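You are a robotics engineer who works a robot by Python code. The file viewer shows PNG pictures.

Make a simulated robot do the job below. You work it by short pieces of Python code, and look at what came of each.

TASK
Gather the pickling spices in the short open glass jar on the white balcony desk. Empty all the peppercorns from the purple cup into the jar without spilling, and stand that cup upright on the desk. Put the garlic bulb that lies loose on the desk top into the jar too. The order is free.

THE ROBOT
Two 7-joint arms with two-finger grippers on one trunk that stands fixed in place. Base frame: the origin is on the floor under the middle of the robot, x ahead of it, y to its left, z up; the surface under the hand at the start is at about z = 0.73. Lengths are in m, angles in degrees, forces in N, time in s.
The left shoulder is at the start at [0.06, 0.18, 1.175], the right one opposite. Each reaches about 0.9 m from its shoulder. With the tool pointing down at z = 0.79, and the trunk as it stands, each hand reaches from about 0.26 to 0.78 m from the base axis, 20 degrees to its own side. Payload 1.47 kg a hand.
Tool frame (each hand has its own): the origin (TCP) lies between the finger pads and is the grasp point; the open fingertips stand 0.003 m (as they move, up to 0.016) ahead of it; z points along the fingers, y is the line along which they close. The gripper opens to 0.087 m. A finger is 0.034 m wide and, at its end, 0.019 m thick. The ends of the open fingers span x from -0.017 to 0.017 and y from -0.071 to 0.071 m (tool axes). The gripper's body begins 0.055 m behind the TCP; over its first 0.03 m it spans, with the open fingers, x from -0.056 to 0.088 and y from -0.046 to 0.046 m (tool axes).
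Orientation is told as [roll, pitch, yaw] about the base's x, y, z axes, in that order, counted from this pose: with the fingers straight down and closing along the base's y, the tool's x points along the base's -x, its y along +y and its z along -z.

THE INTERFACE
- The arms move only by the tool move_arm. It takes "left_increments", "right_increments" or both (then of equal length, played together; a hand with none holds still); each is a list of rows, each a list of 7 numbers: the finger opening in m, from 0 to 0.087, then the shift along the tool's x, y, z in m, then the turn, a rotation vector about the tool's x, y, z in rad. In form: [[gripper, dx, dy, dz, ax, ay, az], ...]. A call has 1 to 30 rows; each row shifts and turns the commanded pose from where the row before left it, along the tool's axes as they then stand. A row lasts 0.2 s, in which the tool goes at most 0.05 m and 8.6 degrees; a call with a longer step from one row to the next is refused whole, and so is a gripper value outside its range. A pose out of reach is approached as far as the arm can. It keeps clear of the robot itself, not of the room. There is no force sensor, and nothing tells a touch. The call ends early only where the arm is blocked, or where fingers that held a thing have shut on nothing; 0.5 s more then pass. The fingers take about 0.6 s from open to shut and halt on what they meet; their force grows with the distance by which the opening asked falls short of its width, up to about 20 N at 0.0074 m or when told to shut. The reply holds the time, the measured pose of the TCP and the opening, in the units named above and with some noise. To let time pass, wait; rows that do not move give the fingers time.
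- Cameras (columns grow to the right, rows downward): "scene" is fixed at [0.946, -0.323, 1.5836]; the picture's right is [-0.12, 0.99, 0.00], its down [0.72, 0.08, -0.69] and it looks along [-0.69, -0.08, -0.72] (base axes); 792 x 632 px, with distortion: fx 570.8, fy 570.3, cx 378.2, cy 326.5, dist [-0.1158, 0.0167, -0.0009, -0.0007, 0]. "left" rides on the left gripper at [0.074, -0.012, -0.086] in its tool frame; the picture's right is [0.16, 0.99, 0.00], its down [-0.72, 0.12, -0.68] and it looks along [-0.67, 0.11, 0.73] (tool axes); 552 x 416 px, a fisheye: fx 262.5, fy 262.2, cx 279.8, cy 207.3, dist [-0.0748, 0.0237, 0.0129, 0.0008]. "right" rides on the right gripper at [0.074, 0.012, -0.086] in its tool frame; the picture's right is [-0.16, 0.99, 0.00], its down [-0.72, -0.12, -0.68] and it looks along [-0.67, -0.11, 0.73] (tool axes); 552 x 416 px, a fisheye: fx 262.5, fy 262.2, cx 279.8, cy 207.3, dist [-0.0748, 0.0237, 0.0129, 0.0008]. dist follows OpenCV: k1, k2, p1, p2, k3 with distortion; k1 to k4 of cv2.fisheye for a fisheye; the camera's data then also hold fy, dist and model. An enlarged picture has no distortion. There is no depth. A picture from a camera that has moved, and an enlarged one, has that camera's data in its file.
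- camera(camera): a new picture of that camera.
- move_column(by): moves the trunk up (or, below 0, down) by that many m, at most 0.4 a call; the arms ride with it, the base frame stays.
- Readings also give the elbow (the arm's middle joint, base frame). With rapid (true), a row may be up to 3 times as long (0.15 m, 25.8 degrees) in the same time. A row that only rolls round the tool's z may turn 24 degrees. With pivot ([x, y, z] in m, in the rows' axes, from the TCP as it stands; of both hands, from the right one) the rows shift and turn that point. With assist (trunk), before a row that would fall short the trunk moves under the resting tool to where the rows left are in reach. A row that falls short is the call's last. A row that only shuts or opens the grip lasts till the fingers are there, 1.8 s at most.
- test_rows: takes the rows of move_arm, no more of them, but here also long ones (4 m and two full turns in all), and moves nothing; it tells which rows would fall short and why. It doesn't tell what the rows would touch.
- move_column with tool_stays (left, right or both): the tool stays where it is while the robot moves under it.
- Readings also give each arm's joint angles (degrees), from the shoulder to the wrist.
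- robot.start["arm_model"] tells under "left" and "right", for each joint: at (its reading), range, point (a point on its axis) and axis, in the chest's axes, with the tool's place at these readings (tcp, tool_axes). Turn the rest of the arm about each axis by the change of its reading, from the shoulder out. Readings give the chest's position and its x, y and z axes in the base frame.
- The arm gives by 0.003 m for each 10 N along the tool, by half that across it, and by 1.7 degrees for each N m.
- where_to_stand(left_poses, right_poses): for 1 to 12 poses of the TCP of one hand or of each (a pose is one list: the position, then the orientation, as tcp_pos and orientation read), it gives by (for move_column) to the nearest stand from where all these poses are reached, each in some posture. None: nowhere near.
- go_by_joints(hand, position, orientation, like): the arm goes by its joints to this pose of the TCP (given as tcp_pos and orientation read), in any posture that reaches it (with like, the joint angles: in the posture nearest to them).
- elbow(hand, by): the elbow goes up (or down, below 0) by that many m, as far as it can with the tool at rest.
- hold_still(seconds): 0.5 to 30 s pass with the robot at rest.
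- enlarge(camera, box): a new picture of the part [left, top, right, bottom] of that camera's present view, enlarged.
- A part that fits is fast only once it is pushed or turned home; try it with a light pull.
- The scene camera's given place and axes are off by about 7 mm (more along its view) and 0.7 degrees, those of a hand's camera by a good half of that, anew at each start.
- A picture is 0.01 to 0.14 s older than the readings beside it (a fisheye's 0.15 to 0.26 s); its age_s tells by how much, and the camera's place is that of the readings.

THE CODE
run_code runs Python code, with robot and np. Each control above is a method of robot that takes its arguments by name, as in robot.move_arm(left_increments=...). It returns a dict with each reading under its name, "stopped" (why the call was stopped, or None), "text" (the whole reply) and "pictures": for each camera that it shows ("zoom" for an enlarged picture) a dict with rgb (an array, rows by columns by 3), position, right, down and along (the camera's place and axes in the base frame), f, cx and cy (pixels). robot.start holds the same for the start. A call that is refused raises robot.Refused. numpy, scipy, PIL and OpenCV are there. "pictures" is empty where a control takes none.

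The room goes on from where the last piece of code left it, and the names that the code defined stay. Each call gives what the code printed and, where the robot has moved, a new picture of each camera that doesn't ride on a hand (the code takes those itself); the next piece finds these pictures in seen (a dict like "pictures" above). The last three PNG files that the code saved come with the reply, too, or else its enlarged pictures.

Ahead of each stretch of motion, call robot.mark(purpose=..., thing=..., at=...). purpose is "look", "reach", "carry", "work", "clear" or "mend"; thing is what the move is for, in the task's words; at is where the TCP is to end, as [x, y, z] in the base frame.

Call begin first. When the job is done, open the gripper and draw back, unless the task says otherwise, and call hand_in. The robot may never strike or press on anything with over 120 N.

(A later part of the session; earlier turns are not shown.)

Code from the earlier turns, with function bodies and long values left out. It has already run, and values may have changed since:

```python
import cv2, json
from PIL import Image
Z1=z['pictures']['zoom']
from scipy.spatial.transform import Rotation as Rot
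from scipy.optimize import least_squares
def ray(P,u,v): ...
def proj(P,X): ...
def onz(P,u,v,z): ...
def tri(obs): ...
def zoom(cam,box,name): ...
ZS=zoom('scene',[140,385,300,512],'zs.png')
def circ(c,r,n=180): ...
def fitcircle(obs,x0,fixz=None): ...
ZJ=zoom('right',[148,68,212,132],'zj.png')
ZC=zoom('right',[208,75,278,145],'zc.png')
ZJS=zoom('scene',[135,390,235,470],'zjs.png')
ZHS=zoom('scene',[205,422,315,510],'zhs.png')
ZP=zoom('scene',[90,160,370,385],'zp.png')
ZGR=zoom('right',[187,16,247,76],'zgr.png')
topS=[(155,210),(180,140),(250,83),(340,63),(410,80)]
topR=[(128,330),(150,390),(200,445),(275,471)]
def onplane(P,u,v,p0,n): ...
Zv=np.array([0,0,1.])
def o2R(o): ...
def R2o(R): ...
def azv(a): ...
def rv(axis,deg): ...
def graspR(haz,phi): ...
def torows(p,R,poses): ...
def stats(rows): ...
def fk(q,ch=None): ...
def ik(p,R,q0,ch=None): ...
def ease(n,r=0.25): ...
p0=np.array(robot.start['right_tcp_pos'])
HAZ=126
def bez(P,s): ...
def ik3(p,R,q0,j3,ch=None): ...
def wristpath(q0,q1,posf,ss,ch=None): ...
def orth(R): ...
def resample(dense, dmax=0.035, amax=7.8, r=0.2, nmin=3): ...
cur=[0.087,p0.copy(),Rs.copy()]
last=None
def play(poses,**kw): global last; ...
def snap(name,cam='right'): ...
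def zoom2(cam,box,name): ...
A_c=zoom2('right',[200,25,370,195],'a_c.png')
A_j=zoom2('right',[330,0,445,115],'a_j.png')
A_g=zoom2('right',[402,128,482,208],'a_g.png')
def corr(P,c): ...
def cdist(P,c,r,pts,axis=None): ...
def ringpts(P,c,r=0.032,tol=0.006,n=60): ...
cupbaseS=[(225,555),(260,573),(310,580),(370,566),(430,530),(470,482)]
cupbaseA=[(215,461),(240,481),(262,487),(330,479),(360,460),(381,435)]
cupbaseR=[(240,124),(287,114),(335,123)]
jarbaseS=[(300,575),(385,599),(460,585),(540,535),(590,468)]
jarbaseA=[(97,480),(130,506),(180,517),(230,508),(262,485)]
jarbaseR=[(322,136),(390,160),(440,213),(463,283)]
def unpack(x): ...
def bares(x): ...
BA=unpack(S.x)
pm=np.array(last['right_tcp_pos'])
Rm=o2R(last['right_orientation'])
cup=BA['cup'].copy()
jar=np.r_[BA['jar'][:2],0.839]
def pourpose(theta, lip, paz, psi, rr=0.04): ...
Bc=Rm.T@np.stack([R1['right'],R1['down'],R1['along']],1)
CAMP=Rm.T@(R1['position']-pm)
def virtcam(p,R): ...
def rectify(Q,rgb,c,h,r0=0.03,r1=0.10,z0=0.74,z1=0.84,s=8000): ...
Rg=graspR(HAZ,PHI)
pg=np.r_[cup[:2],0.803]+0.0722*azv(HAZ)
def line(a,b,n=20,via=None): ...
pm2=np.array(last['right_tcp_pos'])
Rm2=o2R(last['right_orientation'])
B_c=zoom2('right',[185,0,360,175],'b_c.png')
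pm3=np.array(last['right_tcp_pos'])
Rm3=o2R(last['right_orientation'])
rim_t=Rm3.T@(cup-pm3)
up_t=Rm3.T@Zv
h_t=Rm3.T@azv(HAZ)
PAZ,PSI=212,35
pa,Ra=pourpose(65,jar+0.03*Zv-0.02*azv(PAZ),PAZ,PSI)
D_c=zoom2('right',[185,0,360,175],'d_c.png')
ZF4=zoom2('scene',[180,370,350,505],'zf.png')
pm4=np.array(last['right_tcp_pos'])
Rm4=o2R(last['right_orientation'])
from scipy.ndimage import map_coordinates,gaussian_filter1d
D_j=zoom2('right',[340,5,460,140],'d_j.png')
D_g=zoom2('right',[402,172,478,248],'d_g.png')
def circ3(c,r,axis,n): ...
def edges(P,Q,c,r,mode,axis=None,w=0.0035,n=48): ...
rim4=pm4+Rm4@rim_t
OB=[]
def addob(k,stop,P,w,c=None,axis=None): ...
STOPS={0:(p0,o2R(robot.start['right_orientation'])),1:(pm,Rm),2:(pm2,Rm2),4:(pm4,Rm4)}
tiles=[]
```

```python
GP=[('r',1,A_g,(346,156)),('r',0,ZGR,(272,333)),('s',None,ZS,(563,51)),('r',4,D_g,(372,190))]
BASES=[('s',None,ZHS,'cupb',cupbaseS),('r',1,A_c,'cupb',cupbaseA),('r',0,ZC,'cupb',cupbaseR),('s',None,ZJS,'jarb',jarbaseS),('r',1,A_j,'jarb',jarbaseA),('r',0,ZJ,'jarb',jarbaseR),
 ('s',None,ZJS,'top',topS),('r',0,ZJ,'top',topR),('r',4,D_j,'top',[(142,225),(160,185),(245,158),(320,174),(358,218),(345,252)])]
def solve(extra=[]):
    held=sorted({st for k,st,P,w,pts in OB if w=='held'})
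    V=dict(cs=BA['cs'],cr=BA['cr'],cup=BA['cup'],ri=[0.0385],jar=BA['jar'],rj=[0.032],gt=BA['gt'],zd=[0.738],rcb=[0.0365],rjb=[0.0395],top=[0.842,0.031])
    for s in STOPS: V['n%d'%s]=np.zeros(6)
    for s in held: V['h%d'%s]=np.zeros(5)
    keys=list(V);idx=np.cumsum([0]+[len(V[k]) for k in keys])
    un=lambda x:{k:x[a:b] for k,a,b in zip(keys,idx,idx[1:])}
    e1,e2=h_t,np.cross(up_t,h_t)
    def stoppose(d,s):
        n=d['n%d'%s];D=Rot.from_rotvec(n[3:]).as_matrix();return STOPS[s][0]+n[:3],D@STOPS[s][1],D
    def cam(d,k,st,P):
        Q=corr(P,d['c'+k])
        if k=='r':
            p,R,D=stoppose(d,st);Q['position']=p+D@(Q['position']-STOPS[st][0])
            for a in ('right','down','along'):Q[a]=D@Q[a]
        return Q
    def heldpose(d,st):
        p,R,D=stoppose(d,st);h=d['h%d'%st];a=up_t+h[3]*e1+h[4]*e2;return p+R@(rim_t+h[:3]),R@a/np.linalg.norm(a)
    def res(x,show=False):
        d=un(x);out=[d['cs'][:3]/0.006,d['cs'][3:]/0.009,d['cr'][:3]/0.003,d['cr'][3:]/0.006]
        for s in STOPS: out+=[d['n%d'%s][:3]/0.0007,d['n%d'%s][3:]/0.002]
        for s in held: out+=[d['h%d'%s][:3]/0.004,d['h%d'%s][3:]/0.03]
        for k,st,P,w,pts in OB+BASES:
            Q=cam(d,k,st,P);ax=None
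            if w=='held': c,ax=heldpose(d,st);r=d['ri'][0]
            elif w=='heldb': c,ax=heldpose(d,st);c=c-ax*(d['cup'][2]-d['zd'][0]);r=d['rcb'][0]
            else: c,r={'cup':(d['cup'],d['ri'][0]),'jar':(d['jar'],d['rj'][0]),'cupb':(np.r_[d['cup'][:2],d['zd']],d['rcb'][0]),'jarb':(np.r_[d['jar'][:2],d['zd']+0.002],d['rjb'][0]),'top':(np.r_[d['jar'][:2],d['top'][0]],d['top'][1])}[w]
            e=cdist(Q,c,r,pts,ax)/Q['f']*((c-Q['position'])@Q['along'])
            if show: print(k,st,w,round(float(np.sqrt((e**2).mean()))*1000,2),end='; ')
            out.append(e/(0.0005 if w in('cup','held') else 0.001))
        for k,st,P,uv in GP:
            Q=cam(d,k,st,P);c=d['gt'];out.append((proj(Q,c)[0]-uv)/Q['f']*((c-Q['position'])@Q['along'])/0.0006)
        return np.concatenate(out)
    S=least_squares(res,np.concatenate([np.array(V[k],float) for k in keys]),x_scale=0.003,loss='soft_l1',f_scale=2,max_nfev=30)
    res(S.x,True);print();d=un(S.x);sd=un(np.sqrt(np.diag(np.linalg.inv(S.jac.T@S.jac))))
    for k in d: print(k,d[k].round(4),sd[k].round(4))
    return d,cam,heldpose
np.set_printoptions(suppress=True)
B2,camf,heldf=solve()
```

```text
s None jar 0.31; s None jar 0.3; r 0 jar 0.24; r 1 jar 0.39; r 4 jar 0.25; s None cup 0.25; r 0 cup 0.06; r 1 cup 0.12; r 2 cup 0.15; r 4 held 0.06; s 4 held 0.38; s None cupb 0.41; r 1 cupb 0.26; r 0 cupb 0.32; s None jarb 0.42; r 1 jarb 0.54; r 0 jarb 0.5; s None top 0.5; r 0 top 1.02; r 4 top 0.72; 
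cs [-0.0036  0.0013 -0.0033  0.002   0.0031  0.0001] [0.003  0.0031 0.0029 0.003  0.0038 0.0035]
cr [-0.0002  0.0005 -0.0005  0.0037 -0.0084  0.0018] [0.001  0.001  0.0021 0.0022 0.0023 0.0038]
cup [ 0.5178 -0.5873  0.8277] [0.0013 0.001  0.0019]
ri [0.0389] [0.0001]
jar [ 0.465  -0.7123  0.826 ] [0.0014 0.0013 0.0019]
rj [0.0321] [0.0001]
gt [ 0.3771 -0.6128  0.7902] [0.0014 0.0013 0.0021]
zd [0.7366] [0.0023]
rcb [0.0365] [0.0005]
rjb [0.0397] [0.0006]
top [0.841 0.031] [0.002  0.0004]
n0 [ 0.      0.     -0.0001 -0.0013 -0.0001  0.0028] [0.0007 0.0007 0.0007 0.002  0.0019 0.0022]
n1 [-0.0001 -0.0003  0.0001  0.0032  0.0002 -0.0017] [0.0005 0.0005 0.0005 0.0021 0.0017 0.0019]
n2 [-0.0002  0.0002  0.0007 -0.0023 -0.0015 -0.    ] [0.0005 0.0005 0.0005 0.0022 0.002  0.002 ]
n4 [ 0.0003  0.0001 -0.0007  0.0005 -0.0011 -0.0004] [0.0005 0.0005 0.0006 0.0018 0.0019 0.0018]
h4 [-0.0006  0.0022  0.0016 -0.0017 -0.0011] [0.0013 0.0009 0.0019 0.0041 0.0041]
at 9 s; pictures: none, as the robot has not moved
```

```python
for k in ('cs','cr','cup','jar','gt'): BA[k]=B2[k].copy()
jar=np.r_[B2['jar'][:2],B2['top'][0]];rim_t=rim_t+B2['h4'][:3];cup=B2['cup'].copy();ZD=B2['zd'][0]
Qp=corr(ZP,BA['cs'])
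print('yellow bottle',fitcircle([(Qp,[(140,484),(180,491),(215,480),(237,458)])],[0.15,-0.9,ZD,0.04],ZD))
print('pot base',fitcircle([(Qp,[(325,535),(375,546),(420,538),(450,518)])],[0.2,-0.73,ZD,0.06],ZD))
print('pot top',[fitcircle([(Qp,[(252,420),(380,327),(482,385),(330,483),(430,455)])],[0.2,-0.7,z,0.09],z) for z in (0.825,0.84)])
bot=fitcircle([(corr(Z1,BA['cs']),[(205,512),(240,527),(285,512),(315,478),(319,450)])],[0.58,-0.73,ZD,0.03],ZD)[0];print('bottle',bot)
def cuppts(p,R):
    a=R@up_t;c=p+R@rim_t
    return np.vstack([circ3(c-a*d,0.0415-0.005*d/0.091,a,90) for d in np.r_[np.linspace(0,0.04,17),np.linspace(0.05,0.091,5)]])
def clear(p,R):
    X=cuppts(p,R);r=np.hypot(*(X[:,:2]-jar[:2]).T)
    dn=np.hypot(np.maximum(abs(r-0.030)-0.0015,0),np.maximum(X[:,2]-jar[2],0)).min()
    db=np.hypot(np.maximum(r-0.04,0),np.maximum(X[:,2]-0.822,0)).min()
    return round(min(dn,db),4),round(np.hypot(*(X[:,:2]-bot[:2]).T).min()-0.033,3)
qn=np.array(last['right_joint angles']);CH=np.array(last['chest position'])
for paz,psi in [(216,20),(216,28),(216,75)]:
    print(paz,psi)
    lip=jar+0.003*Zv-0.011*azv(paz)
    pa,Ra=pourpose(68,lip+0.02*Zv-0.005*azv(paz),paz,psi,0.0415)
    seq=line(cur,(0,pa,Ra),10,via=[cur[1]+0.11*Zv])[1:]+[(0,)+pourpose(th,lip,paz,psi,0.0415) for th in (85,95,105,115,125,135,145)]
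    q=qn.copy()
    for g,p,R in seq:
        q,e=ik(p,R,q);V=virtcam(p,R)
        print(p.round(3),q.round(0),round(e,3),fk(q)[2][5].round(3),'gy',R[2,1].round(2),'cam',V['position'].round(3),*clear(p,R))
    print(robot.test_rows(right_increments=torows(cur[1],cur[2],seq))['text'])
```

```text
yellow bottle (array([ 0.1739, -0.9005,  0.7366,  0.0416]), np.float64(0.0003))
pot base (array([ 0.1878, -0.7353,  0.7366,  0.0632]), np.float64(0.0005))
pot top [(array([ 0.1888, -0.7332,  0.825 ,  0.0802]), np.float64(0.0016)), (array([ 0.2039, -0.7252,  0.84  ,  0.0786]), np.float64(0.0016))]
bottle [ 0.5973 -0.7499  0.7366  0.0322]
216 20
[ 0.476 -0.53   0.874] [  -2.   68.  -51.  115.   19.  -46. -142.] 0.0 [ 0.387 -0.394  0.977] gy -0.1 cam [ 0.439 -0.511  0.981] 0.0548 0.103
[ 0.478 -0.533  0.892] [  -1.   62.  -50.  115.   18.  -38. -139.] 0.0 [ 0.398 -0.401  1.008] gy -0.19 cam [ 0.437 -0.523  1.   ] 0.0543 0.1
[ 0.479 -0.539  0.909] [  -0.   56.  -48.  114.   19.  -30. -137.] 0.0 [ 0.409 -0.414  1.036] gy -0.26 cam [ 0.436 -0.537  1.015] 0.0538 0.096
[ 0.482 -0.547  0.923] [   2.   51.  -47.  112.   20.  -22. -135.] 0.0 [ 0.42  -0.431  1.062] gy -0.32 cam [ 0.434 -0.553  1.027] 0.0508 0.091
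[ 0.486 -0.558  0.934] [   4.   47.  -45.  109.   21.  -13. -133.] 0.0 [ 0.429 -0.452  1.085] gy -0.36 cam [ 0.432 -0.571  1.035] 0.047 0.086
[ 0.49  -0.571  0.944] [   7.   45.  -44.  105.   23.   -5. -131.] 0.0 [ 0.438 -0.478  1.104] gy -0.39 cam [ 0.431 -0.59   1.041] 0.0423 0.08
[ 0.495 -0.587  0.951] [  11.   44.  -42.  100.   26.    4. -128.] 0.0 [ 0.445 -0.508  1.119] gy -0.4 cam [ 0.43  -0.61   1.043] 0.0367 0.074
[ 0.501 -0.605  0.955] [  15.   44.  -40.   94.   29.   13. -125.] 0.0 [ 0.452 -0.541  1.13 ] gy -0.39 cam [ 0.43  -0.631  1.042] 0.0303 0.065
[ 0.508 -0.625  0.958] [  19.   45.  -39.   86.   32.   22. -121.] 0.001 [ 0.458 -0.577  1.137] gy -0.36 cam [ 0.43  -0.653  1.038] 0.0235 0.053
[ 0.515 -0.648  0.958] [  24.   47.  -38.   77.   35.   32. -117.] 0.001 [ 0.462 -0.616  1.14 ] gy -0.31 cam [ 0.431 -0.677  1.031] 0.0168 0.037
[ 0.487 -0.668  0.952] [  42.   44.  -22.   78.   51.   36. -137.] 0.002 [ 0.392 -0.667  1.119] gy -0.34 cam [ 0.389 -0.708  0.998] 0.0024 0.038
[ 0.471 -0.68   0.956] [  51.   44.  -16.   77.   58.   43. -145.] 0.001 [ 0.353 -0.695  1.107] gy -0.34 cam [ 0.368 -0.723  0.983] 0.0055 0.038
[ 0.455 -0.691  0.956] [  58.   46.  -11.   74.   64.   52. -149.] 0.0 [ 0.317 -0.721  1.087] gy -0.33 cam [ 0.35  -0.736  0.964] 0.0083 0.038
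[ 0.44  -0.703  0.954] [  64.   49.   -7.   69.   68.   61. -151.] 0.0 [ 0.285 -0.744  1.06 ] gy -0.31 cam [ 0.334 -0.747  0.942] 0.01 0.039
[ 0.424 -0.714  0.947] [  70.   54.   -4.   64.   71.   70. -151.] 0.001 [ 0.257 -0.765  1.026] gy -0.28 cam [ 0.322 -0.756  0.917] 0.0097 0.042
[ 0.41  -0.724  0.938] [  74.   61.   -0.   56.   74.   78. -149.] 0.001 [ 0.234 -0.782  0.987] gy -0.24 cam [ 0.314 -0.762  0.889] 0.0093 0.047
[ 0.398 -0.733  0.926] [  78.   69.    3.   45.   76.   87. -145.] 0.001 [ 0.216 -0.794  0.943] gy -0.2 cam [ 0.309 -0.765  0.86 ] 0.0084 0.054
every row is in reach
216 28
[ 0.476 -0.53   0.874] [  -1.   69.  -51.  115.   18.  -47. -141.] 0.0 [ 0.385 -0.394  0.975] gy -0.1 cam [ 0.438 -0.51   0.98 ] 0.0556 0.103
[ 0.477 -0.533  0.892] [  -1.   62.  -49.  116.   17.  -41. -139.] 0.0 [ 0.393 -0.401  1.005] gy -0.2 cam [ 0.435 -0.522  0.999] 0.0556 0.1
[ 0.479 -0.539  0.908] [   1.   56.  -48.  115.   16.  -34. -136.] 0.0 [ 0.402 -0.413  1.032] gy -0.28 cam [ 0.432 -0.536  1.013] 0.0558 0.096
[ 0.481 -0.546  0.922] [   3.   51.  -46.  114.   16.  -27. -133.] 0.0 [ 0.409 -0.428  1.056] gy -0.35 cam [ 0.43  -0.551  1.025] 0.0531 0.091
[ 0.484 -0.557  0.933] [   6.   46.  -43.  112.   16.  -20. -131.] 0.0 [ 0.416 -0.448  1.077] gy -0.41 cam [ 0.427 -0.567  1.032] 0.0497 0.086
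[ 0.488 -0.569  0.942] [  10.   43.  -40.  108.   17.  -13. -128.] 0.0 [ 0.423 -0.471  1.094] gy -0.44 cam [ 0.425 -0.585  1.037] 0.045 0.08
[ 0.492 -0.584  0.949] [  15.   41.  -35.  104.   18.   -6. -125.] 0.0 [ 0.428 -0.497  1.108] gy -0.47 cam [ 0.423 -0.604  1.038] 0.0392 0.073
[ 0.497 -0.601  0.953] [  21.   40.  -31.   99.   20.    1. -123.] 0.0 [ 0.433 -0.527  1.119] gy -0.47 cam [ 0.421 -0.624  1.036] 0.0322 0.064
[ 0.502 -0.62   0.955] [  26.   40.  -27.   93.   23.    9. -122.] 0.0 [ 0.437 -0.559  1.125] gy -0.46 cam [ 0.421 -0.645  1.032] 0.0246 0.052
[ 0.508 -0.641  0.954] [  31.   41.  -24.   86.   27.   16. -119.] 0.0 [ 0.44  -0.594  1.128] gy -0.43 cam [ 0.421 -0.667  1.024] 0.0168 0.037
[ 0.481 -0.661  0.948] [  58.   40.    4.   86.   42.   19. -143.] 0.004 [ 0.373 -0.643  1.106] gy -0.46 cam [ 0.38  -0.697  0.99 ] 0.0024 0.038
[ 0.466 -0.672  0.952] [  70.   41.   14.   85.   49.   25. -152.] 0.001 [ 0.336 -0.669  1.094] gy -0.46 cam [ 0.36  -0.711  0.975] 0.0055 0.038
[ 0.451 -0.683  0.953] [  77.   44.   20.   82.   54.   34. -157.] 0.001 [ 0.302 -0.694  1.075] gy -0.45 cam [ 0.343 -0.723  0.957] 0.0083 0.038
[ 0.435 -0.694  0.95 ] [  83.   49.   23.   78.   57.   43. -159.] 0.0 [ 0.271 -0.716  1.048] gy -0.42 cam [ 0.328 -0.734  0.935] 0.01 0.039
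[ 0.421 -0.705  0.944] [  87.   54.   25.   73.   59.   52. -159.] 0.0 [ 0.245 -0.735  1.015] gy -0.38 cam [ 0.317 -0.742  0.91 ] 0.0097 0.042
[ 0.407 -0.715  0.935] [  89.   60.   27.   67.   60.   61. -157.] 0.001 [ 0.223 -0.751  0.978] gy -0.33 cam [ 0.31  -0.747  0.884] 0.0093 0.047
[ 0.395 -0.723  0.924] [  90.   67.   29.   59.   61.   70. -154.] 0.001 [ 0.207 -0.763  0.936] gy -0.27 cam [ 0.306 -0.75   0.856] 0.0084 0.054
every row is in reach
216 75
[ 0.476 -0.529  0.873] [  -0.   70.  -51.  116.   15.  -54. -140.] 0.0 [ 0.371 -0.397  0.966] gy -0.12 cam [ 0.432 -0.509  0.978] 0.0594 0.105
[ 0.476 -0.532  0.891] [   2.   65.  -50.  118.   10.  -55. -135.] 0.0 [ 0.366 -0.405  0.985] gy -0.23 cam [ 0.423 -0.519  0.992] 0.0632 0.102
[ 0.476 -0.537  0.905] [   4.   60.  -48.  119.    6.  -55. -131.] 0.0 [ 0.361 -0.415  0.999] gy -0.34 cam [ 0.415 -0.531  1.002] 0.0667 0.097
[ 0.476 -0.543  0.915] [   7.   56.  -46.  119.    2.  -56. -126.] 0.0 [ 0.355 -0.426  1.01 ] gy -0.45 cam [ 0.407 -0.544  1.007] 0.0672 0.092
[ 0.475 -0.551  0.923] [  10.   54.  -44.  119.   -3.  -57. -120.] 0.0 [ 0.35  -0.439  1.016] gy -0.55 cam [ 0.399 -0.557  1.009] 0.065 0.085
[ 0.475 -0.562  0.927] [  14.   51.  -42.  118.   -7.  -57. -115.] 0.0 [ 0.344 -0.454  1.019] gy -0.64 cam [ 0.391 -0.572  1.005] 0.0606 0.078
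[ 0.475 -0.574  0.929] [  18.   50.  -40.  117.  -11.  -58. -108.] 0.0 [ 0.338 -0.47   1.017] gy -0.72 cam [ 0.384 -0.588  0.998] 0.0535 0.07
[ 0.474 -0.587  0.927] [  22.   50.  -37.  114.  -15.  -59. -102.] 0.0 [ 0.333 -0.488  1.012] gy -0.79 cam [ 0.378 -0.605  0.987] 0.0436 0.061
[ 0.474 -0.603  0.922] [ 27.  50. -35. 111. -19. -60. -95.] 0.0 [ 0.328 -0.507  1.002] gy -0.85 cam [ 0.372 -0.623  0.972] 0.0312 0.05
[ 0.473 -0.621  0.913] [ 31.  51. -32. 108. -22. -62. -88.] 0.0 [ 0.323 -0.528  0.989] gy -0.89 cam [ 0.367 -0.642  0.953] 0.0168 0.037
[ 0.456 -0.633  0.904] [ 41.  54. -28. 104. -30. -72. -74.] 0.001 [ 0.29  -0.552  0.957] gy -0.96 cam [ 0.344 -0.659  0.913] 0.0024 0.038
[ 0.447 -0.64   0.908] [ 45.  55. -25. 103. -33. -78. -66.] 0.0 [ 0.275 -0.563  0.945] gy -0.96 cam [ 0.335 -0.665  0.899] 0.0055 0.038
[ 0.438 -0.646  0.91 ] [ 49.  56. -23. 101. -36. -83. -58.] 0.0 [ 0.261 -0.572  0.93 ] gy -0.93 cam [ 0.329 -0.67   0.882] 0.0083 0.038
[ 0.429 -0.653  0.91 ] [ 53.  58. -20.  98. -38. -88. -51.] 0.0 [ 0.251 -0.58   0.913] gy -0.88 cam [ 0.325 -0.673  0.865] 0.01 0.039
[ 0.419 -0.66   0.908] [ 57.  60. -17.  95. -39. -92. -44.] 0.0 [ 0.242 -0.586  0.893] gy -0.79 cam [ 0.323 -0.674  0.847] 0.0097 0.042
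[ 0.411 -0.666  0.904] [ 60.  63. -14.  92. -39. -96. -36.] 0.0 [ 0.237 -0.59   0.872] gy -0.69 cam [ 0.324 -0.674  0.829] 0.0093 0.047
[ 0.402 -0.672  0.898] [  64.   66.  -10.   89.  -39. -100.  -29.] 0.0 [ 0.234 -0.592  0.85 ] gy -0.56 cam [ 0.327 -0.671  0.812] 0.0084 0.054
every row is in reach
at 9 s; pictures: scene
```

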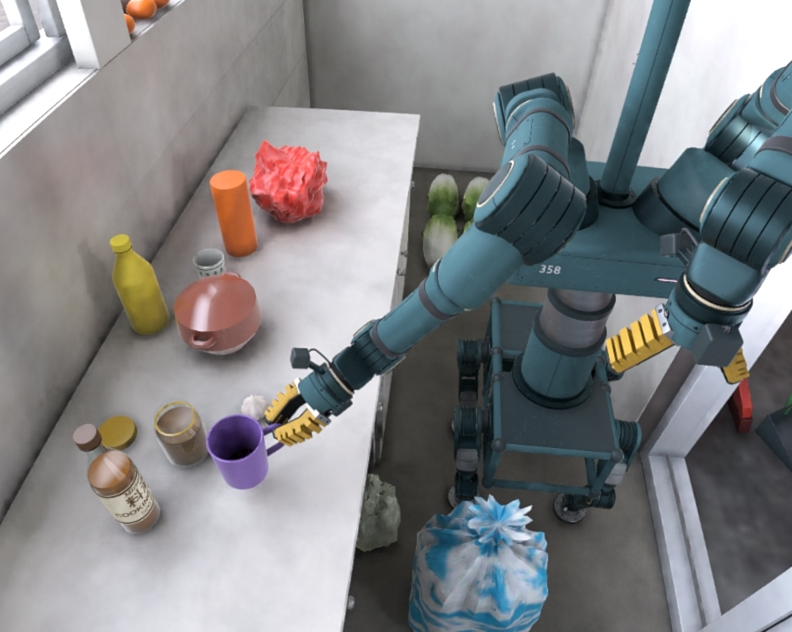

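```python
PAZ,PSI=216,24;PV=azv(PAZ);LV=azv(PAZ+90)
pa,Ra=pourpose(68,jar+0.023*Zv-0.016*PV,PAZ,PSI,0.0415)
plift=cur[1].copy()
poses=resample(line(cur,(0,pa,Ra),40,via=[cur[1]+0.11*Zv]),dmax=0.02,amax=6,r=0.28)
tail=[(0,)+pourpose(th,jar+0.004*Zv-0.011*PV,PAZ,PSI,0.0415) for th in (85,100,115,130,140)]
t=robot.test_rows(right_increments=torows(cur[1],cur[2],poses+tail))['text'];print(t,len(poses))
if 'every row' in t:
    robot.mark(purpose='carry',thing='purple cup',at=[float(v) for v in pa])
    play(poses)
    E_c=zoom2('right',[185,0,360,175],'e_c.png')
    ZF5=zoom2('scene',[115,365,275,495],'zf.png')
    R5=snap('r5.png')
    STOPS[5]=(np.array(last['right_tcp_pos']),o2R(last['right_orientation']))
```

```text
every row is in reach 22
(22, np.float64(0.0122), np.float64(5.8))
stopped None t 14.2 pos [ 0.5127 -0.6432  0.9581] err [0.001  0.0012 0.002 ] [ 0.08 -0.22  0.03] open 0.0048 q [26.8, 44.0, -31.7, 81.7, 32.0, 24.6, -118.7] chest [0.0292, -0.0003, 1.1744]
at 14 s; pictures: scene, e_c.png, zf.png, r5.png
```

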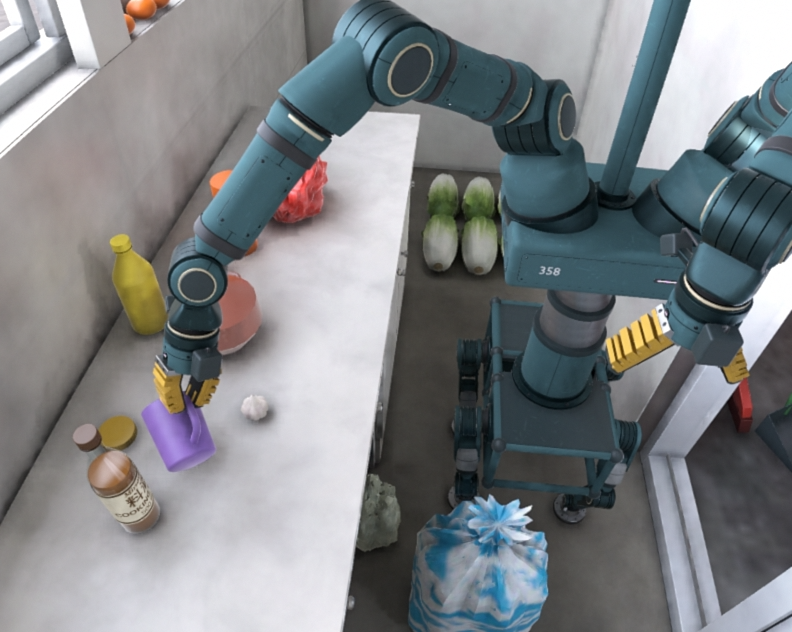

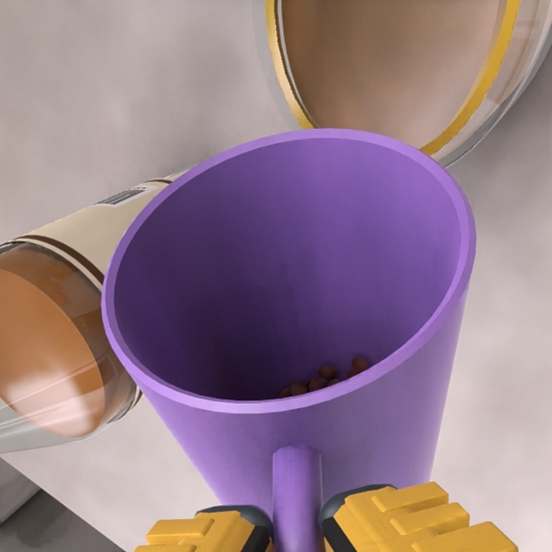

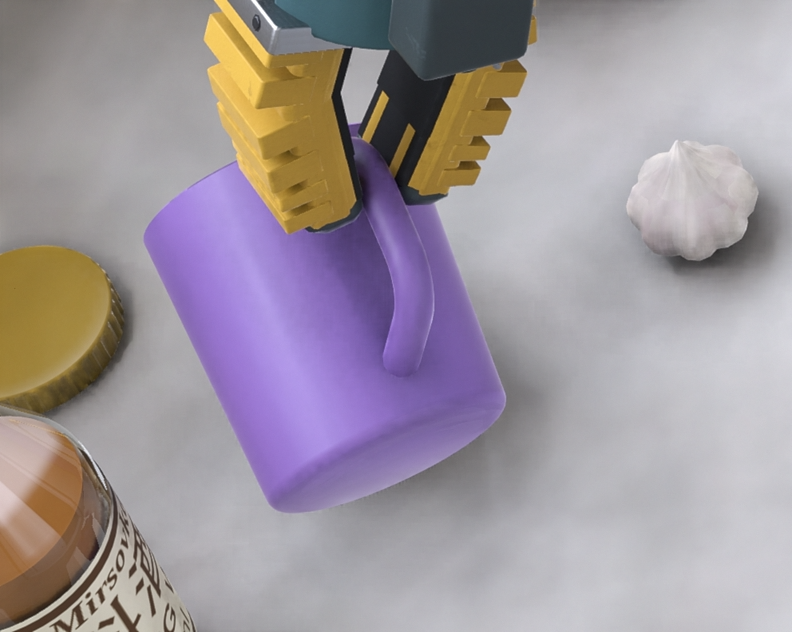

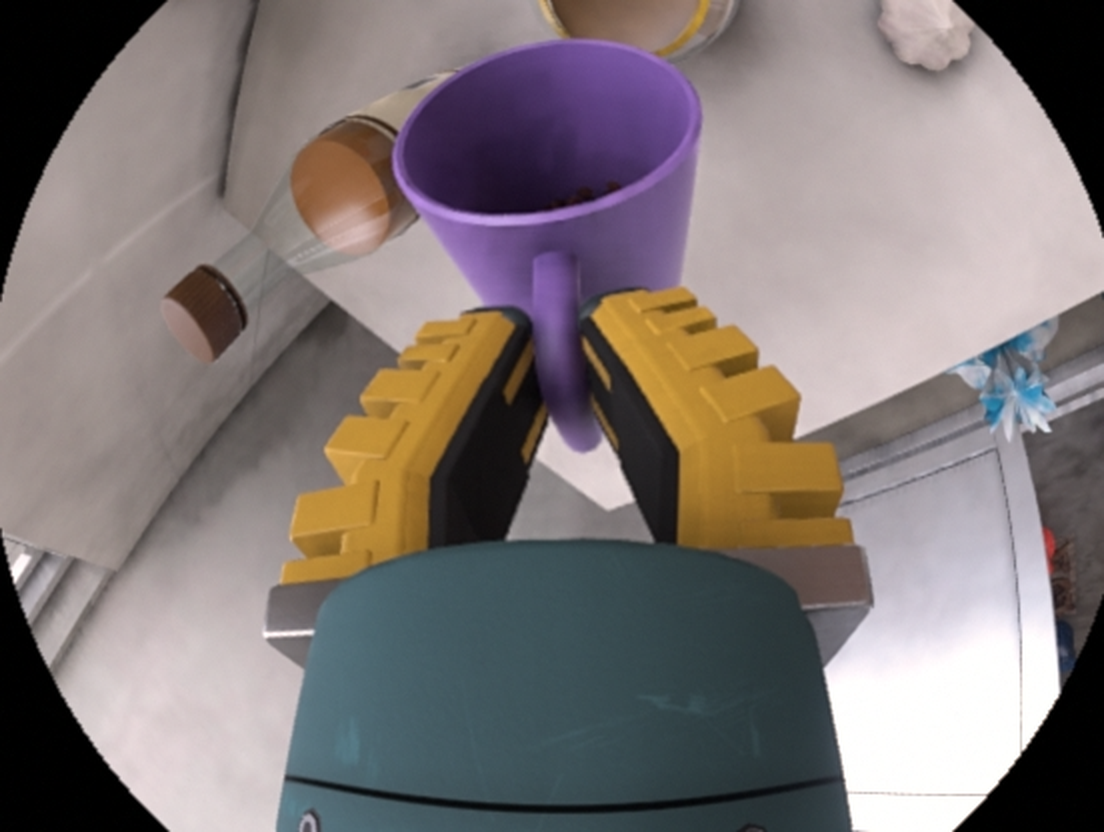

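```python
E_j=zoom2('right',[240,0,390,60],'e_j.png')
def fitheld(P,p,R,c0=None,a0=None,show=None):
    Q=corr(P,BA['cr']);c=p+R@(rim_t if c0 is None else c0);a=R@(up_t if a0 is None else a0)
    for w in (0.005,0.002):
        pts=edges(P,Q,c,0.0389,'inner',axis=a,w=w,n=72)
        e1=np.cross(a,[0.3,0.5,0.2]);e1/=np.linalg.norm(e1);e2=np.cross(a,e1)
        s=least_squares(lambda x:cdist(Q,c+x[:3],0.0389,pts,a+x[3]*e1+x[4]*e2),np.zeros(5),x_scale=0.002,loss='soft_l1',f_scale=0.5)
        c=c+s.x[:3];a=a+s.x[3]*e1+s.x[4]*e2;a/=np.linalg.norm(a)
    print('held fit n',len(pts),'rms',np.sqrt((s.fun**2).mean()).round(2),'rim_t',(R.T@(c-p)).round(4),'up_t',(R.T@a).round(3))
    return c,a,pts
def lipinfo(c,a):
    dn=-Zv+a*a[2];dn/=np.linalg.norm(dn);L=c+0.0415*dn-jar
    print('tilt',np.degrees(np.arccos(a[2])).round(1),'az',np.degrees(np.arctan2(a[1],a[0])).round(1)%360,'lip p,l,z',round(L@PV,4),round(L@LV,4),round(L[2],4))
print(rim_t,up_t)
c5,a5,pts5=fitheld(E_c,*STOPS[5]);lipinfo(c5,a5)
OB.append(('r',5,E_c,'held',pts5))
addob('r',5,E_j,'jar');addob('r',5,E_c,'jar')
im=E_j['rgb'].copy();Q=corr(E_j,BA['cr'])
for u in proj(Q,circ(BA['jar'],0.0321,36)): cv2.circle(im,tuple(int(a) for a in u),2,(0,255,0),-1)
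for u in proj(Q,circ(jar,0.031,36)): cv2.circle(im,tuple(int(a) for a in u),1,(255,0,0),-1)
Image.fromarray(im).save('o.png')
im=ZF5['rgb'].copy();Q=corr(ZF5,BA['cs'])
for u in proj(Q,np.vstack([circ3(c5,0.0415,a5,36),circ3(c5-0.091*a5,0.0365,a5,36)])): cv2.circle(im,tuple(int(a) for a in u),1,(0,255,0),-1)
for u in proj(Q,circ(jar,0.031,36)): cv2.circle(im,tuple(int(a) for a in u),1,(255,0,0),-1)
Image.fromarray(im).save('zf.png')
```

```text
[0.05408909 0.00190387 0.05314674] [ 0.88212687  0.0041103  -0.47099395]
held fit n 66 rms 1.36 rim_t [0.0539 0.0019 0.0551] up_t [ 0.886 -0.021 -0.464]
tilt 68.1 az 217.6 lip p,l,z -0.0183 0.0008 0.023
r 5 jar 19
r 5 jar 12
at 14 s; pictures: e_j.png, o.png, zf.png
```

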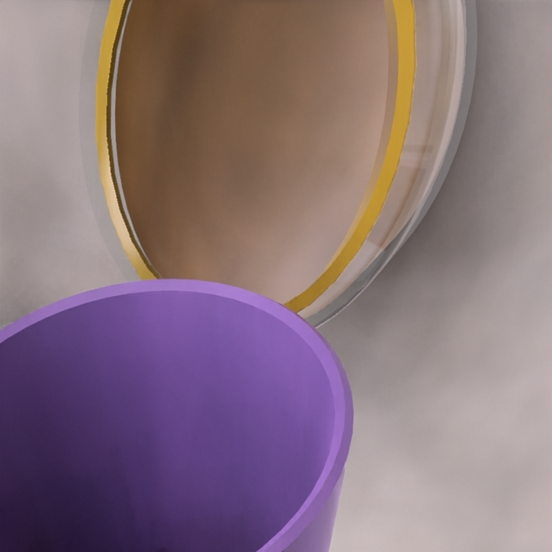

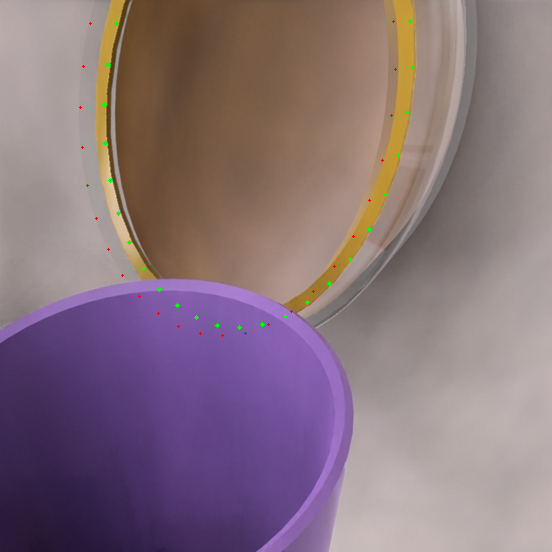

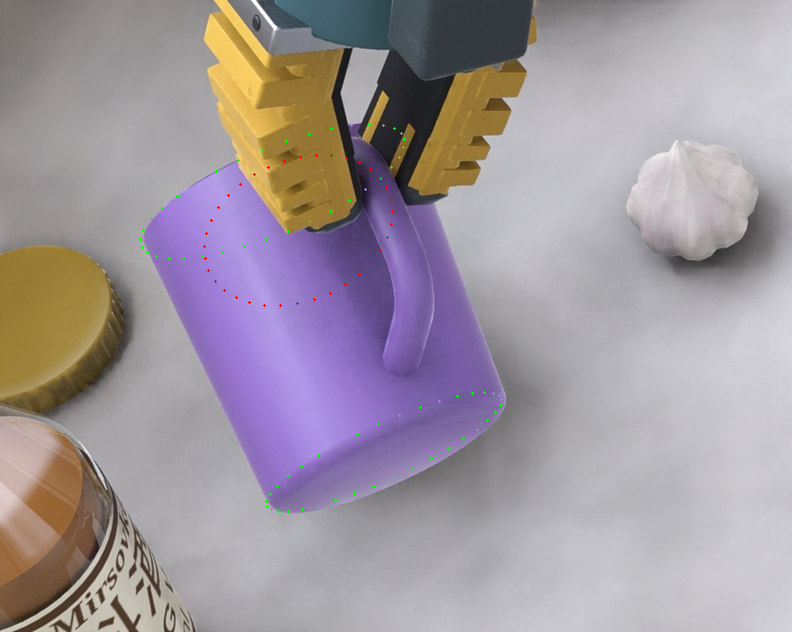

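```python
def inneredges(P,Q,c,a,w,n=72):
    U=proj(Q,circ3(c,0.0389,a,n));T=np.roll(U,-1,0)-np.roll(U,1,0);N=np.c_[T[:,1],-T[:,0]];N/=np.linalg.norm(N,axis=1)[:,None]
    if np.mean(np.sum(N*(U-U.mean(0)),1))<0:N=-N
    s=Q['f']/((c-Q['position'])@Q['along']);t=np.arange(-w*s,w*s,0.25);rgb=P['rgb'].astype(float);H,W=rgb.shape[:2]
    pm_=cv2.erode(((rgb[...,2]>1.2*rgb[...,1])&(rgb[...,2]>rgb[...,0])).astype(np.uint8),np.ones((9,9),np.uint8)).astype(float);ch=np.log(rgb.mean(2)+20);out=[]
    for u,nn in zip(U,N):
        L=u+t[:,None]*nn
        if L.min()<1 or L[:,0].max()>W-2 or L[:,1].max()>H-2: continue
        g=gaussian_filter1d(map_coordinates(ch,[L[:,1],L[:,0]],order=1),3,order=1)*(map_coordinates(pm_,[L[:,1],L[:,0]],order=1)>.9);i=g.argmax()
        if g[i]>0.008 and 2<i<len(t)-3: out.append(L[i])
    return np.array(out)
def fitheld(P,p,R):
    Q=corr(P,BA['cr']);c=p+R@rim_t;a=R@up_t
    for w in (0.008,0.004,0.002):
        pts=inneredges(P,Q,c,a,w)
        e1=np.cross(a,[0.3,0.5,0.2]);e1/=np.linalg.norm(e1);e2=np.cross(a,e1)
        s=least_squares(lambda x:cdist(Q,c+x[:3],0.0389,pts,a+x[3]*e1+x[4]*e2),np.zeros(5),x_scale=0.002,loss='soft_l1',f_scale=0.5)
        c=c+s.x[:3];a=a+s.x[3]*e1+s.x[4]*e2;a/=np.linalg.norm(a)
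    print('held fit n',len(pts),'rms',np.sqrt((s.fun**2).mean()).round(2),'rim_t',(R.T@(c-p)).round(4),'up_t',(R.T@a).round(3))
    return c,a,pts
fitheld(D_c,*STOPS[4])
c5,a5,pts5=fitheld(E_c,*STOPS[5]);lipinfo(c5,a5)
OB[-3]=('r',5,E_c,'held',pts5)
OB.append(('s',5,ZF5,'heldb',[(270,505),(300,513),(350,503),(400,484),(450,459),(490,428),(505,402)]))
B3,camf,heldf=solve()
c,a=heldf(B3,5);jar=np.r_[B3['jar'][:2],B3['top'][0]];lipinfo(c,a)
```

```text
held fit n 72 rms 0.13 rim_t [0.0541 0.0019 0.0532] up_t [ 0.884  0.005 -0.467]
held fit n 66 rms 1.37 rim_t [0.0538 0.0019 0.0552] up_t [ 0.886 -0.021 -0.464]
tilt 68.1 az 217.6 lip p,l,z -0.0183 0.0008 0.023
s None jar 0.3; s None jar 0.3; r 0 jar 0.27; r 1 jar 0.39; r 4 jar 0.24; s None cup 0.25; r 0 cup 0.06; r 1 cup 0.11; r 2 cup 0.15; r 4 held 0.06; s 4 held 0.38; r 5 held 0.28; r 5 jar 0.34; r 5 jar 0.26; s 5 heldb 0.7; s None cupb 0.47; r 1 cupb 0.33; r 0 cupb 0.4; s None jarb 0.38; r 1 jarb 0.48; r 0 jarb 0.55; s None top 0.49; r 0 top 1.01; r 4 top 0.73; 
cs [-0.0036  0.0002 -0.0037  0.0008  0.0024 -0.0011] [0.0028 0.0029 0.0028 0.0029 0.0035 0.0032]
cr [ 0.0004  0.0003  0.      0.0035 -0.01    0.0012] [0.0008 0.0008 0.0016 0.0021 0.002  0.0035]
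cup [ 0.5179 -0.5879  0.8272] [0.0011 0.0007 0.0013]
ri [0.0389] [0.0001]
jar [ 0.4652 -0.7132  0.8252] [0.0013 0.0008 0.0013]
rj [0.0321] [0.0001]
gt [ 0.3771 -0.6135  0.7894] [0.0012 0.001  0.0015]
zd [0.7347] [0.0015]
rcb [0.0362] [0.0004]
rjb [0.0393] [0.0005]
top [0.8403 0.031 ] [0.0014 0.0004]
n0 [-0.0001 -0.0001 -0.     -0.0017 -0.      0.003 ] [0.0007 0.0007 0.0007 0.0019 0.0018 0.0022]
n1 [-0.0002 -0.0003  0.0001  0.0038  0.0004 -0.0019] [0.0005 0.0005 0.0005 0.0021 0.0017 0.0019]
n2 [-0.0001  0.0002  0.0006 -0.0025 -0.0013 -0.    ] [0.0004 0.0005 0.0005 0.0022 0.002  0.002 ]
n4 [ 0.0003  0.     -0.0007  0.0004 -0.001  -0.0004] [0.0005 0.0005 0.0006 0.0018 0.0019 0.0018]
n5 [ 0.0001  0.0002 -0.0001 -0.0001  0.     -0.0003] [0.0006 0.0006 0.0006 0.0019 0.002  0.0019]
h4 [-0.0002  0.0003  0.0007 -0.0016  0.0002] [0.0008 0.0007 0.0014 0.0041 0.004 ]
h5 [-0.0004  0.0003  0.0023 -0.0088 -0.0238] [0.0008 0.0007 0.0014 0.0045 0.004 ]
tilt 68.1 az 217.6 lip p,l,z -0.0191 -0.0003 0.0233
at 14 s; pictures: none, as the robot has not moved
```

```python
def toolof(P):
    R=np.stack([P['right'],P['down'],P['along']],1)@np.linalg.inv(Bc);R=orth(R);return P['position']-R@CAMP,R
print(CAMP,Bc.T)
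for n,P in [(0,ZJ),(1,A_c),(2,B_c),(4,D_c),(4,D_j),(5,E_c),(5,R5),(5,E_j)]:
    p,R=toolof(P);print(n,p.round(4),(p-STOPS[n][0]).round(4),np.degrees(Rot.from_matrix(R@STOPS[n][1].T).as_rotvec()).round(2),P['age_s'])
print(cur[1])
E_c2=zoom2('right',[185,0,360,175],'e_c.png')
c5,a5,pts5=fitheld(E_c2,*toolof(E_c2));lipinfo(c5,a5)
print(cdist(corr(E_c2,BA['cr']),c5,0.0389,pts5,a5).round(1))
print(robot.camera(camera='right')['text'])
```

```text
[ 0.07300546  0.01267576 -0.08725742] [[-0.15773038  0.98751648  0.00225676]
 [-0.72427789 -0.11404504 -0.67993535]
 [-0.67120888 -0.10885818  0.73321667]]
0 [ 0.418  -0.4889  1.197 ] [-0.0004 -0.0003  0.0009] [ 0.3  -0.09 -0.12] 0.232
1 [ 0.4545 -0.4913  0.8265] [0. 0. 0.] [0. 0. 0.] 0.214
2 [ 0.4778 -0.5295  0.8051] [0.001  0.     0.0011] [-0.04  0.01 -0.03] 0.236
4 [ 0.4763 -0.5277  0.855 ] [-0.0004 -0.0007  0.0012] [-0.05  0.14 -0.24] 0.212
4 [ 0.4763 -0.5277  0.855 ] [-0.0004 -0.0007  0.0012] [-0.05  0.14 -0.24] 0.212
5 [ 0.5133 -0.6452  0.9571] [ 0.0006 -0.002  -0.001 ] [0.14 0.09 0.07] 0.207
5 [ 0.5135 -0.6451  0.9571] [ 0.0008 -0.0019 -0.001 ] [0.13 0.1  0.08] 0.207
5 [ 0.5135 -0.6451  0.9571] [ 0.0008 -0.0019 -0.001 ] [0.13 0.1  0.08] 0.207
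[ 0.51169684 -0.64438978  0.95610139]
held fit n 66 rms 1.38 rim_t [0.0528 0.0031 0.0536] up_t [ 0.885 -0.018 -0.465]
tilt 68.0 az 217.6 lip p,l,z -0.0189 0.0 0.0238
[ 6.5  6.  -0.3  0.  -0.  -0.  -0.2 -0.3 -0.  -0.  -0.3 -0.3  0.2 -0.1
 -0.1  0.2  0.4  0.2 -0.1 -0.1 -0.1 -0.3  0.2 -0.1 -0.1  0.2 -0.1 -0.
 -0.1 -0.  -0.  -0.  -0.  -0.  -0.  -0.  -0.   0.2 -0.   0.2 -0.  -0.
 -0.   0.2  0.2 -0.  -0.  -0.   0.2 -0.  -0.  -0.  -0.  -0.  -0.  -0.
 -0.  -0.  -0.  -0.3 -0.3 -0.  -0.  -0.3 -0.   6.7]
taken
at 14 s; pictures: e_c.png
```

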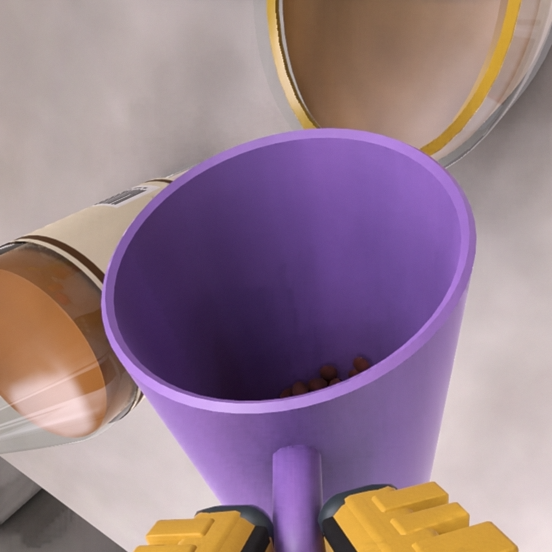

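```python
CAMP=np.array([0.074,0.012,-0.086])
for k in ('cs','cr','cup','jar','gt'): BA[k]=B3[k].copy()
cup=B3['cup'].copy();ZD=B3['zd'][0]
rim_t0,up_t0,h_t0=rim_t.copy(),up_t.copy(),h_t.copy()
def sethold(c,a):
    global rim_t,up_t,h_t
    rim_t=cur[2].T@(c-cur[1]);up_t=cur[2].T@a;h_t=h_t-up_t*(h_t@up_t);h_t/=np.linalg.norm(h_t);print('hold',rim_t.round(4),up_t.round(3))
sethold(*heldf(B3,5))
def lipat(th): return jar+np.interp(th,[68,80,88,95,105,115,140],[0.0233,0.0105,0.0055,0.003,0.0,-0.002,-0.001])*Zv+np.interp(th,[68,82,115,140],[-0.019,-0.011,-0.010,-0.012])*PV
def pp_(th): return (0,)+pourpose(th,lipat(th),PAZ,PSI,0.0415)
print([(th,float(clear(*pp_(th)[1:])[0])) for th in (68,75,80,85,90,95,100,105,110,120,130,140)])
def tilt(t0,t1,n):
    play([pp_(t0+(t1-t0)*s) for s in ease(n,0.2)])
def look(name):
    P=zoom2('right',[190,0,385,135],name);p,R=toolof(P);Q=corr(P,BA['cr'])
    c,a,pts=fitheld(P,p,R)
    rp=edges(P,Q,BA['jar'],0.0321,'ring',w=0.005,n=96);d=np.zeros(3)
    if len(rp)>5:
        s=least_squares(lambda x:np.r_[cdist(Q,BA['jar']+x,0.0321,rp)/3,x/0.0015],np.zeros(3),x_scale=0.001,loss='soft_l1');d=s.x
    print('ring pts',len(rp),'shift p,l,z',round(d@PV,4),round(d@LV,4),round(d[2],4));lipinfo(c-d,a)
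    return P,c-d,a
robot.mark(purpose='work',thing='peppercorns from the purple cup into the jar',at=[float(v) for v in pp_(125)[1]])
tilt(68,92,11)
P6,c6,a6=look('p.png');Z6=zoom2('scene',[115,365,275,495],'zf.png')
```

```text
hold [0.0516 0.0016 0.0539] [ 0.888 -0.018 -0.46 ]
[(68, 0.018), (75, 0.0121), (80, 0.0081), (85, 0.0067), (90, 0.0058), (95, 0.0055), (100, 0.0056), (105, 0.0057), (110, 0.0063), (120, 0.006), (130, 0.0058), (140, 0.0053)]
(11, np.float64(0.0064), np.float64(2.72))
stopped None t 16.9 pos [ 0.4738 -0.674   0.9538] err [0.002  0.0009 0.001 ] [-0.05 -0.07 -0.03] open 0.0048 q [57.3, 40.6, -2.2, 81.5, 50.7, 30.9, -144.3] chest [0.0294, -0.0003, 1.1744]
held fit n 48 rms 2.12 rim_t [0.0537 0.003  0.055 ] up_t [ 0.885 -0.022 -0.464]
ring pts 32 shift p,l,z -0.0002 -0.0008 -0.0022
tilt 91.7 az 216.2 lip p,l,z -0.011 0.0011 0.0063
at 17 s; pictures: scene, p.png, zf.png
```

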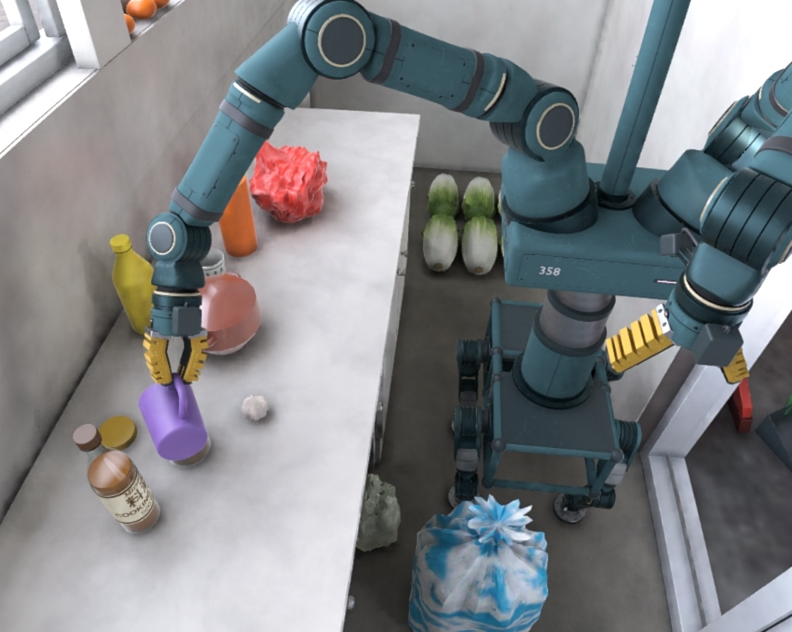

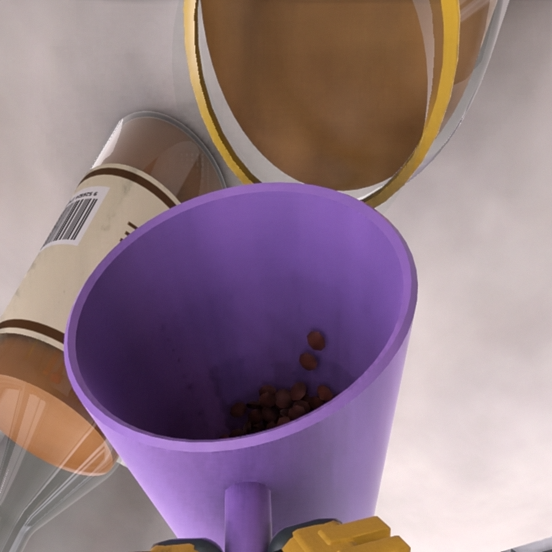

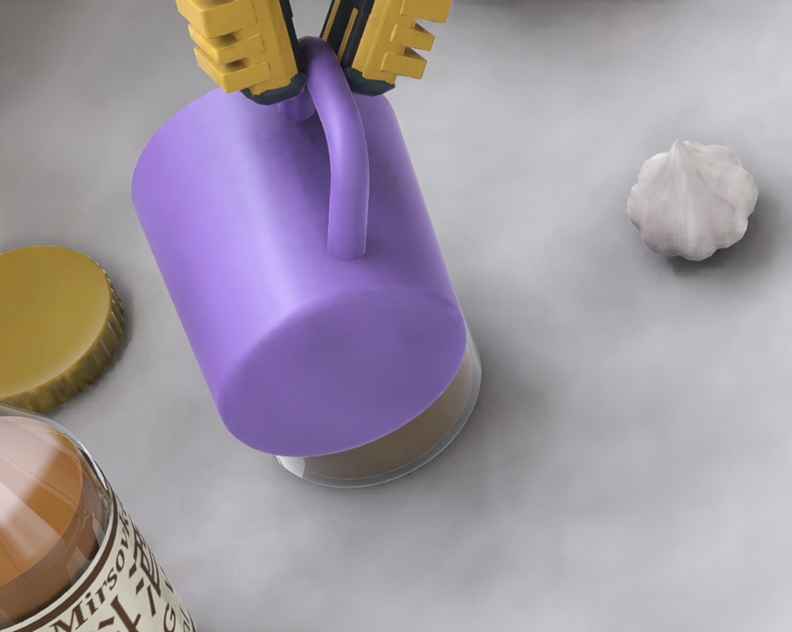

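```python
tilt(92,107,15)
P7,c7,a7=look('p.png');Z7=zoom2('scene',[115,365,275,495],'zf.png')
```

```text
(15, np.float64(0.0025), np.float64(1.25))
stopped None t 20.4 pos [ 0.4492 -0.6919  0.9499] err [0.001  0.0002 0.0008] [-0.1   0.12  0.04] open 0.0051 q [69.5, 44.7, 6.5, 77.4, 59.0, 42.9, -152.5] chest [0.0293, -0.0002, 1.1744]
held fit n 49 rms 1.74 rim_t [0.0536 0.0027 0.0543] up_t [ 0.884 -0.03  -0.467]
ring pts 37 shift p,l,z -0.0001 -0.001 -0.0029
tilt 106.2 az 216.5 lip p,l,z -0.0096 0.0 0.0016
at 21 s; pictures: scene, p.png, zf.png
```

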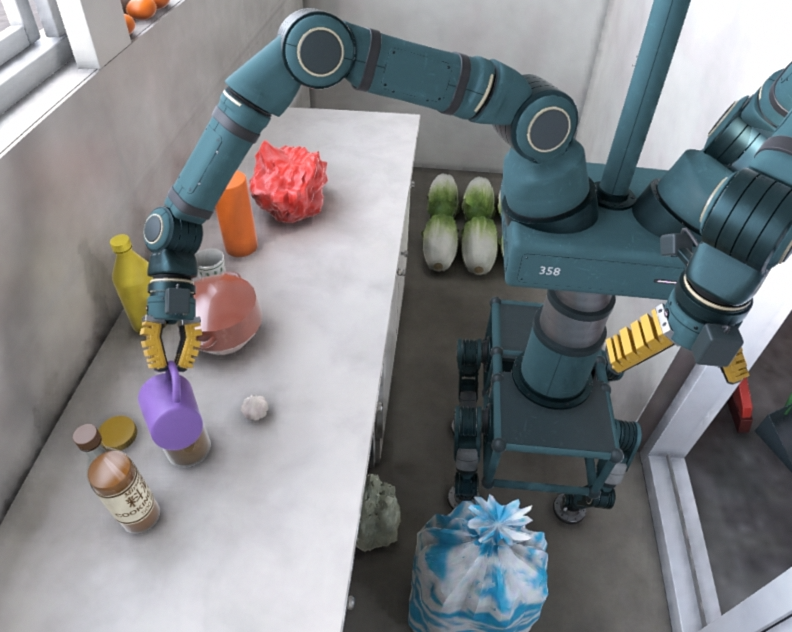

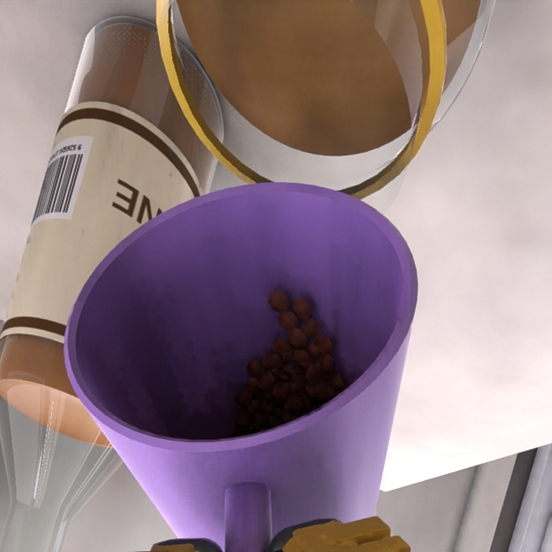

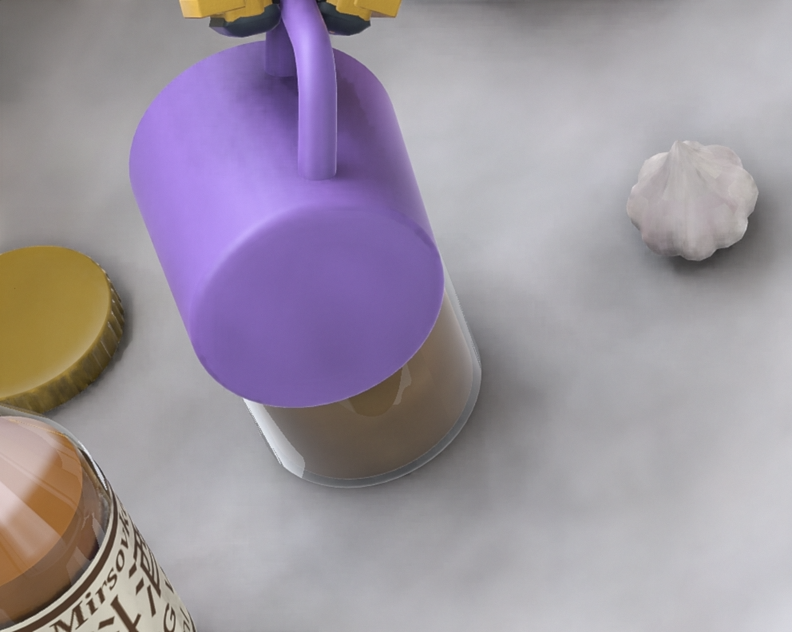

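```python
def lipat(th): return jar+np.interp(th,[68,80,88,95,105,107,115,140],[0.0233,0.0105,0.0055,0.003,0.0,-0.0004,-0.0035,-0.0025])*Zv+np.interp(th,[68,82,115,140],[-0.019,-0.011,-0.010,-0.012])*PV
tilt(107,119,16)
P8,c8,a8=look('p.png');Z8=zoom2('scene',[115,365,275,495],'zf.png')
```

```text
(16, np.float64(0.0019), np.float64(0.94))
stopped None t 24.7 pos [ 0.43   -0.7058  0.9412] err [-0.0001 -0.0006 -0.0002] [-0.1   0.12  0.13] open 0.0051 q [76.3, 50.3, 10.7, 71.9, 62.7, 53.9, -154.6] chest [0.0294, -0.0002, 1.1744]
held fit n 51 rms 2.37 rim_t [0.0537 0.0027 0.055 ] up_t [ 0.885 -0.019 -0.466]
ring pts 33 shift p,l,z 0.0 0.0004 -0.0021
tilt 118.4 az 216.1 lip p,l,z -0.0087 -0.0008 -0.0017
at 25 s; pictures: scene, p.png, zf.png
```

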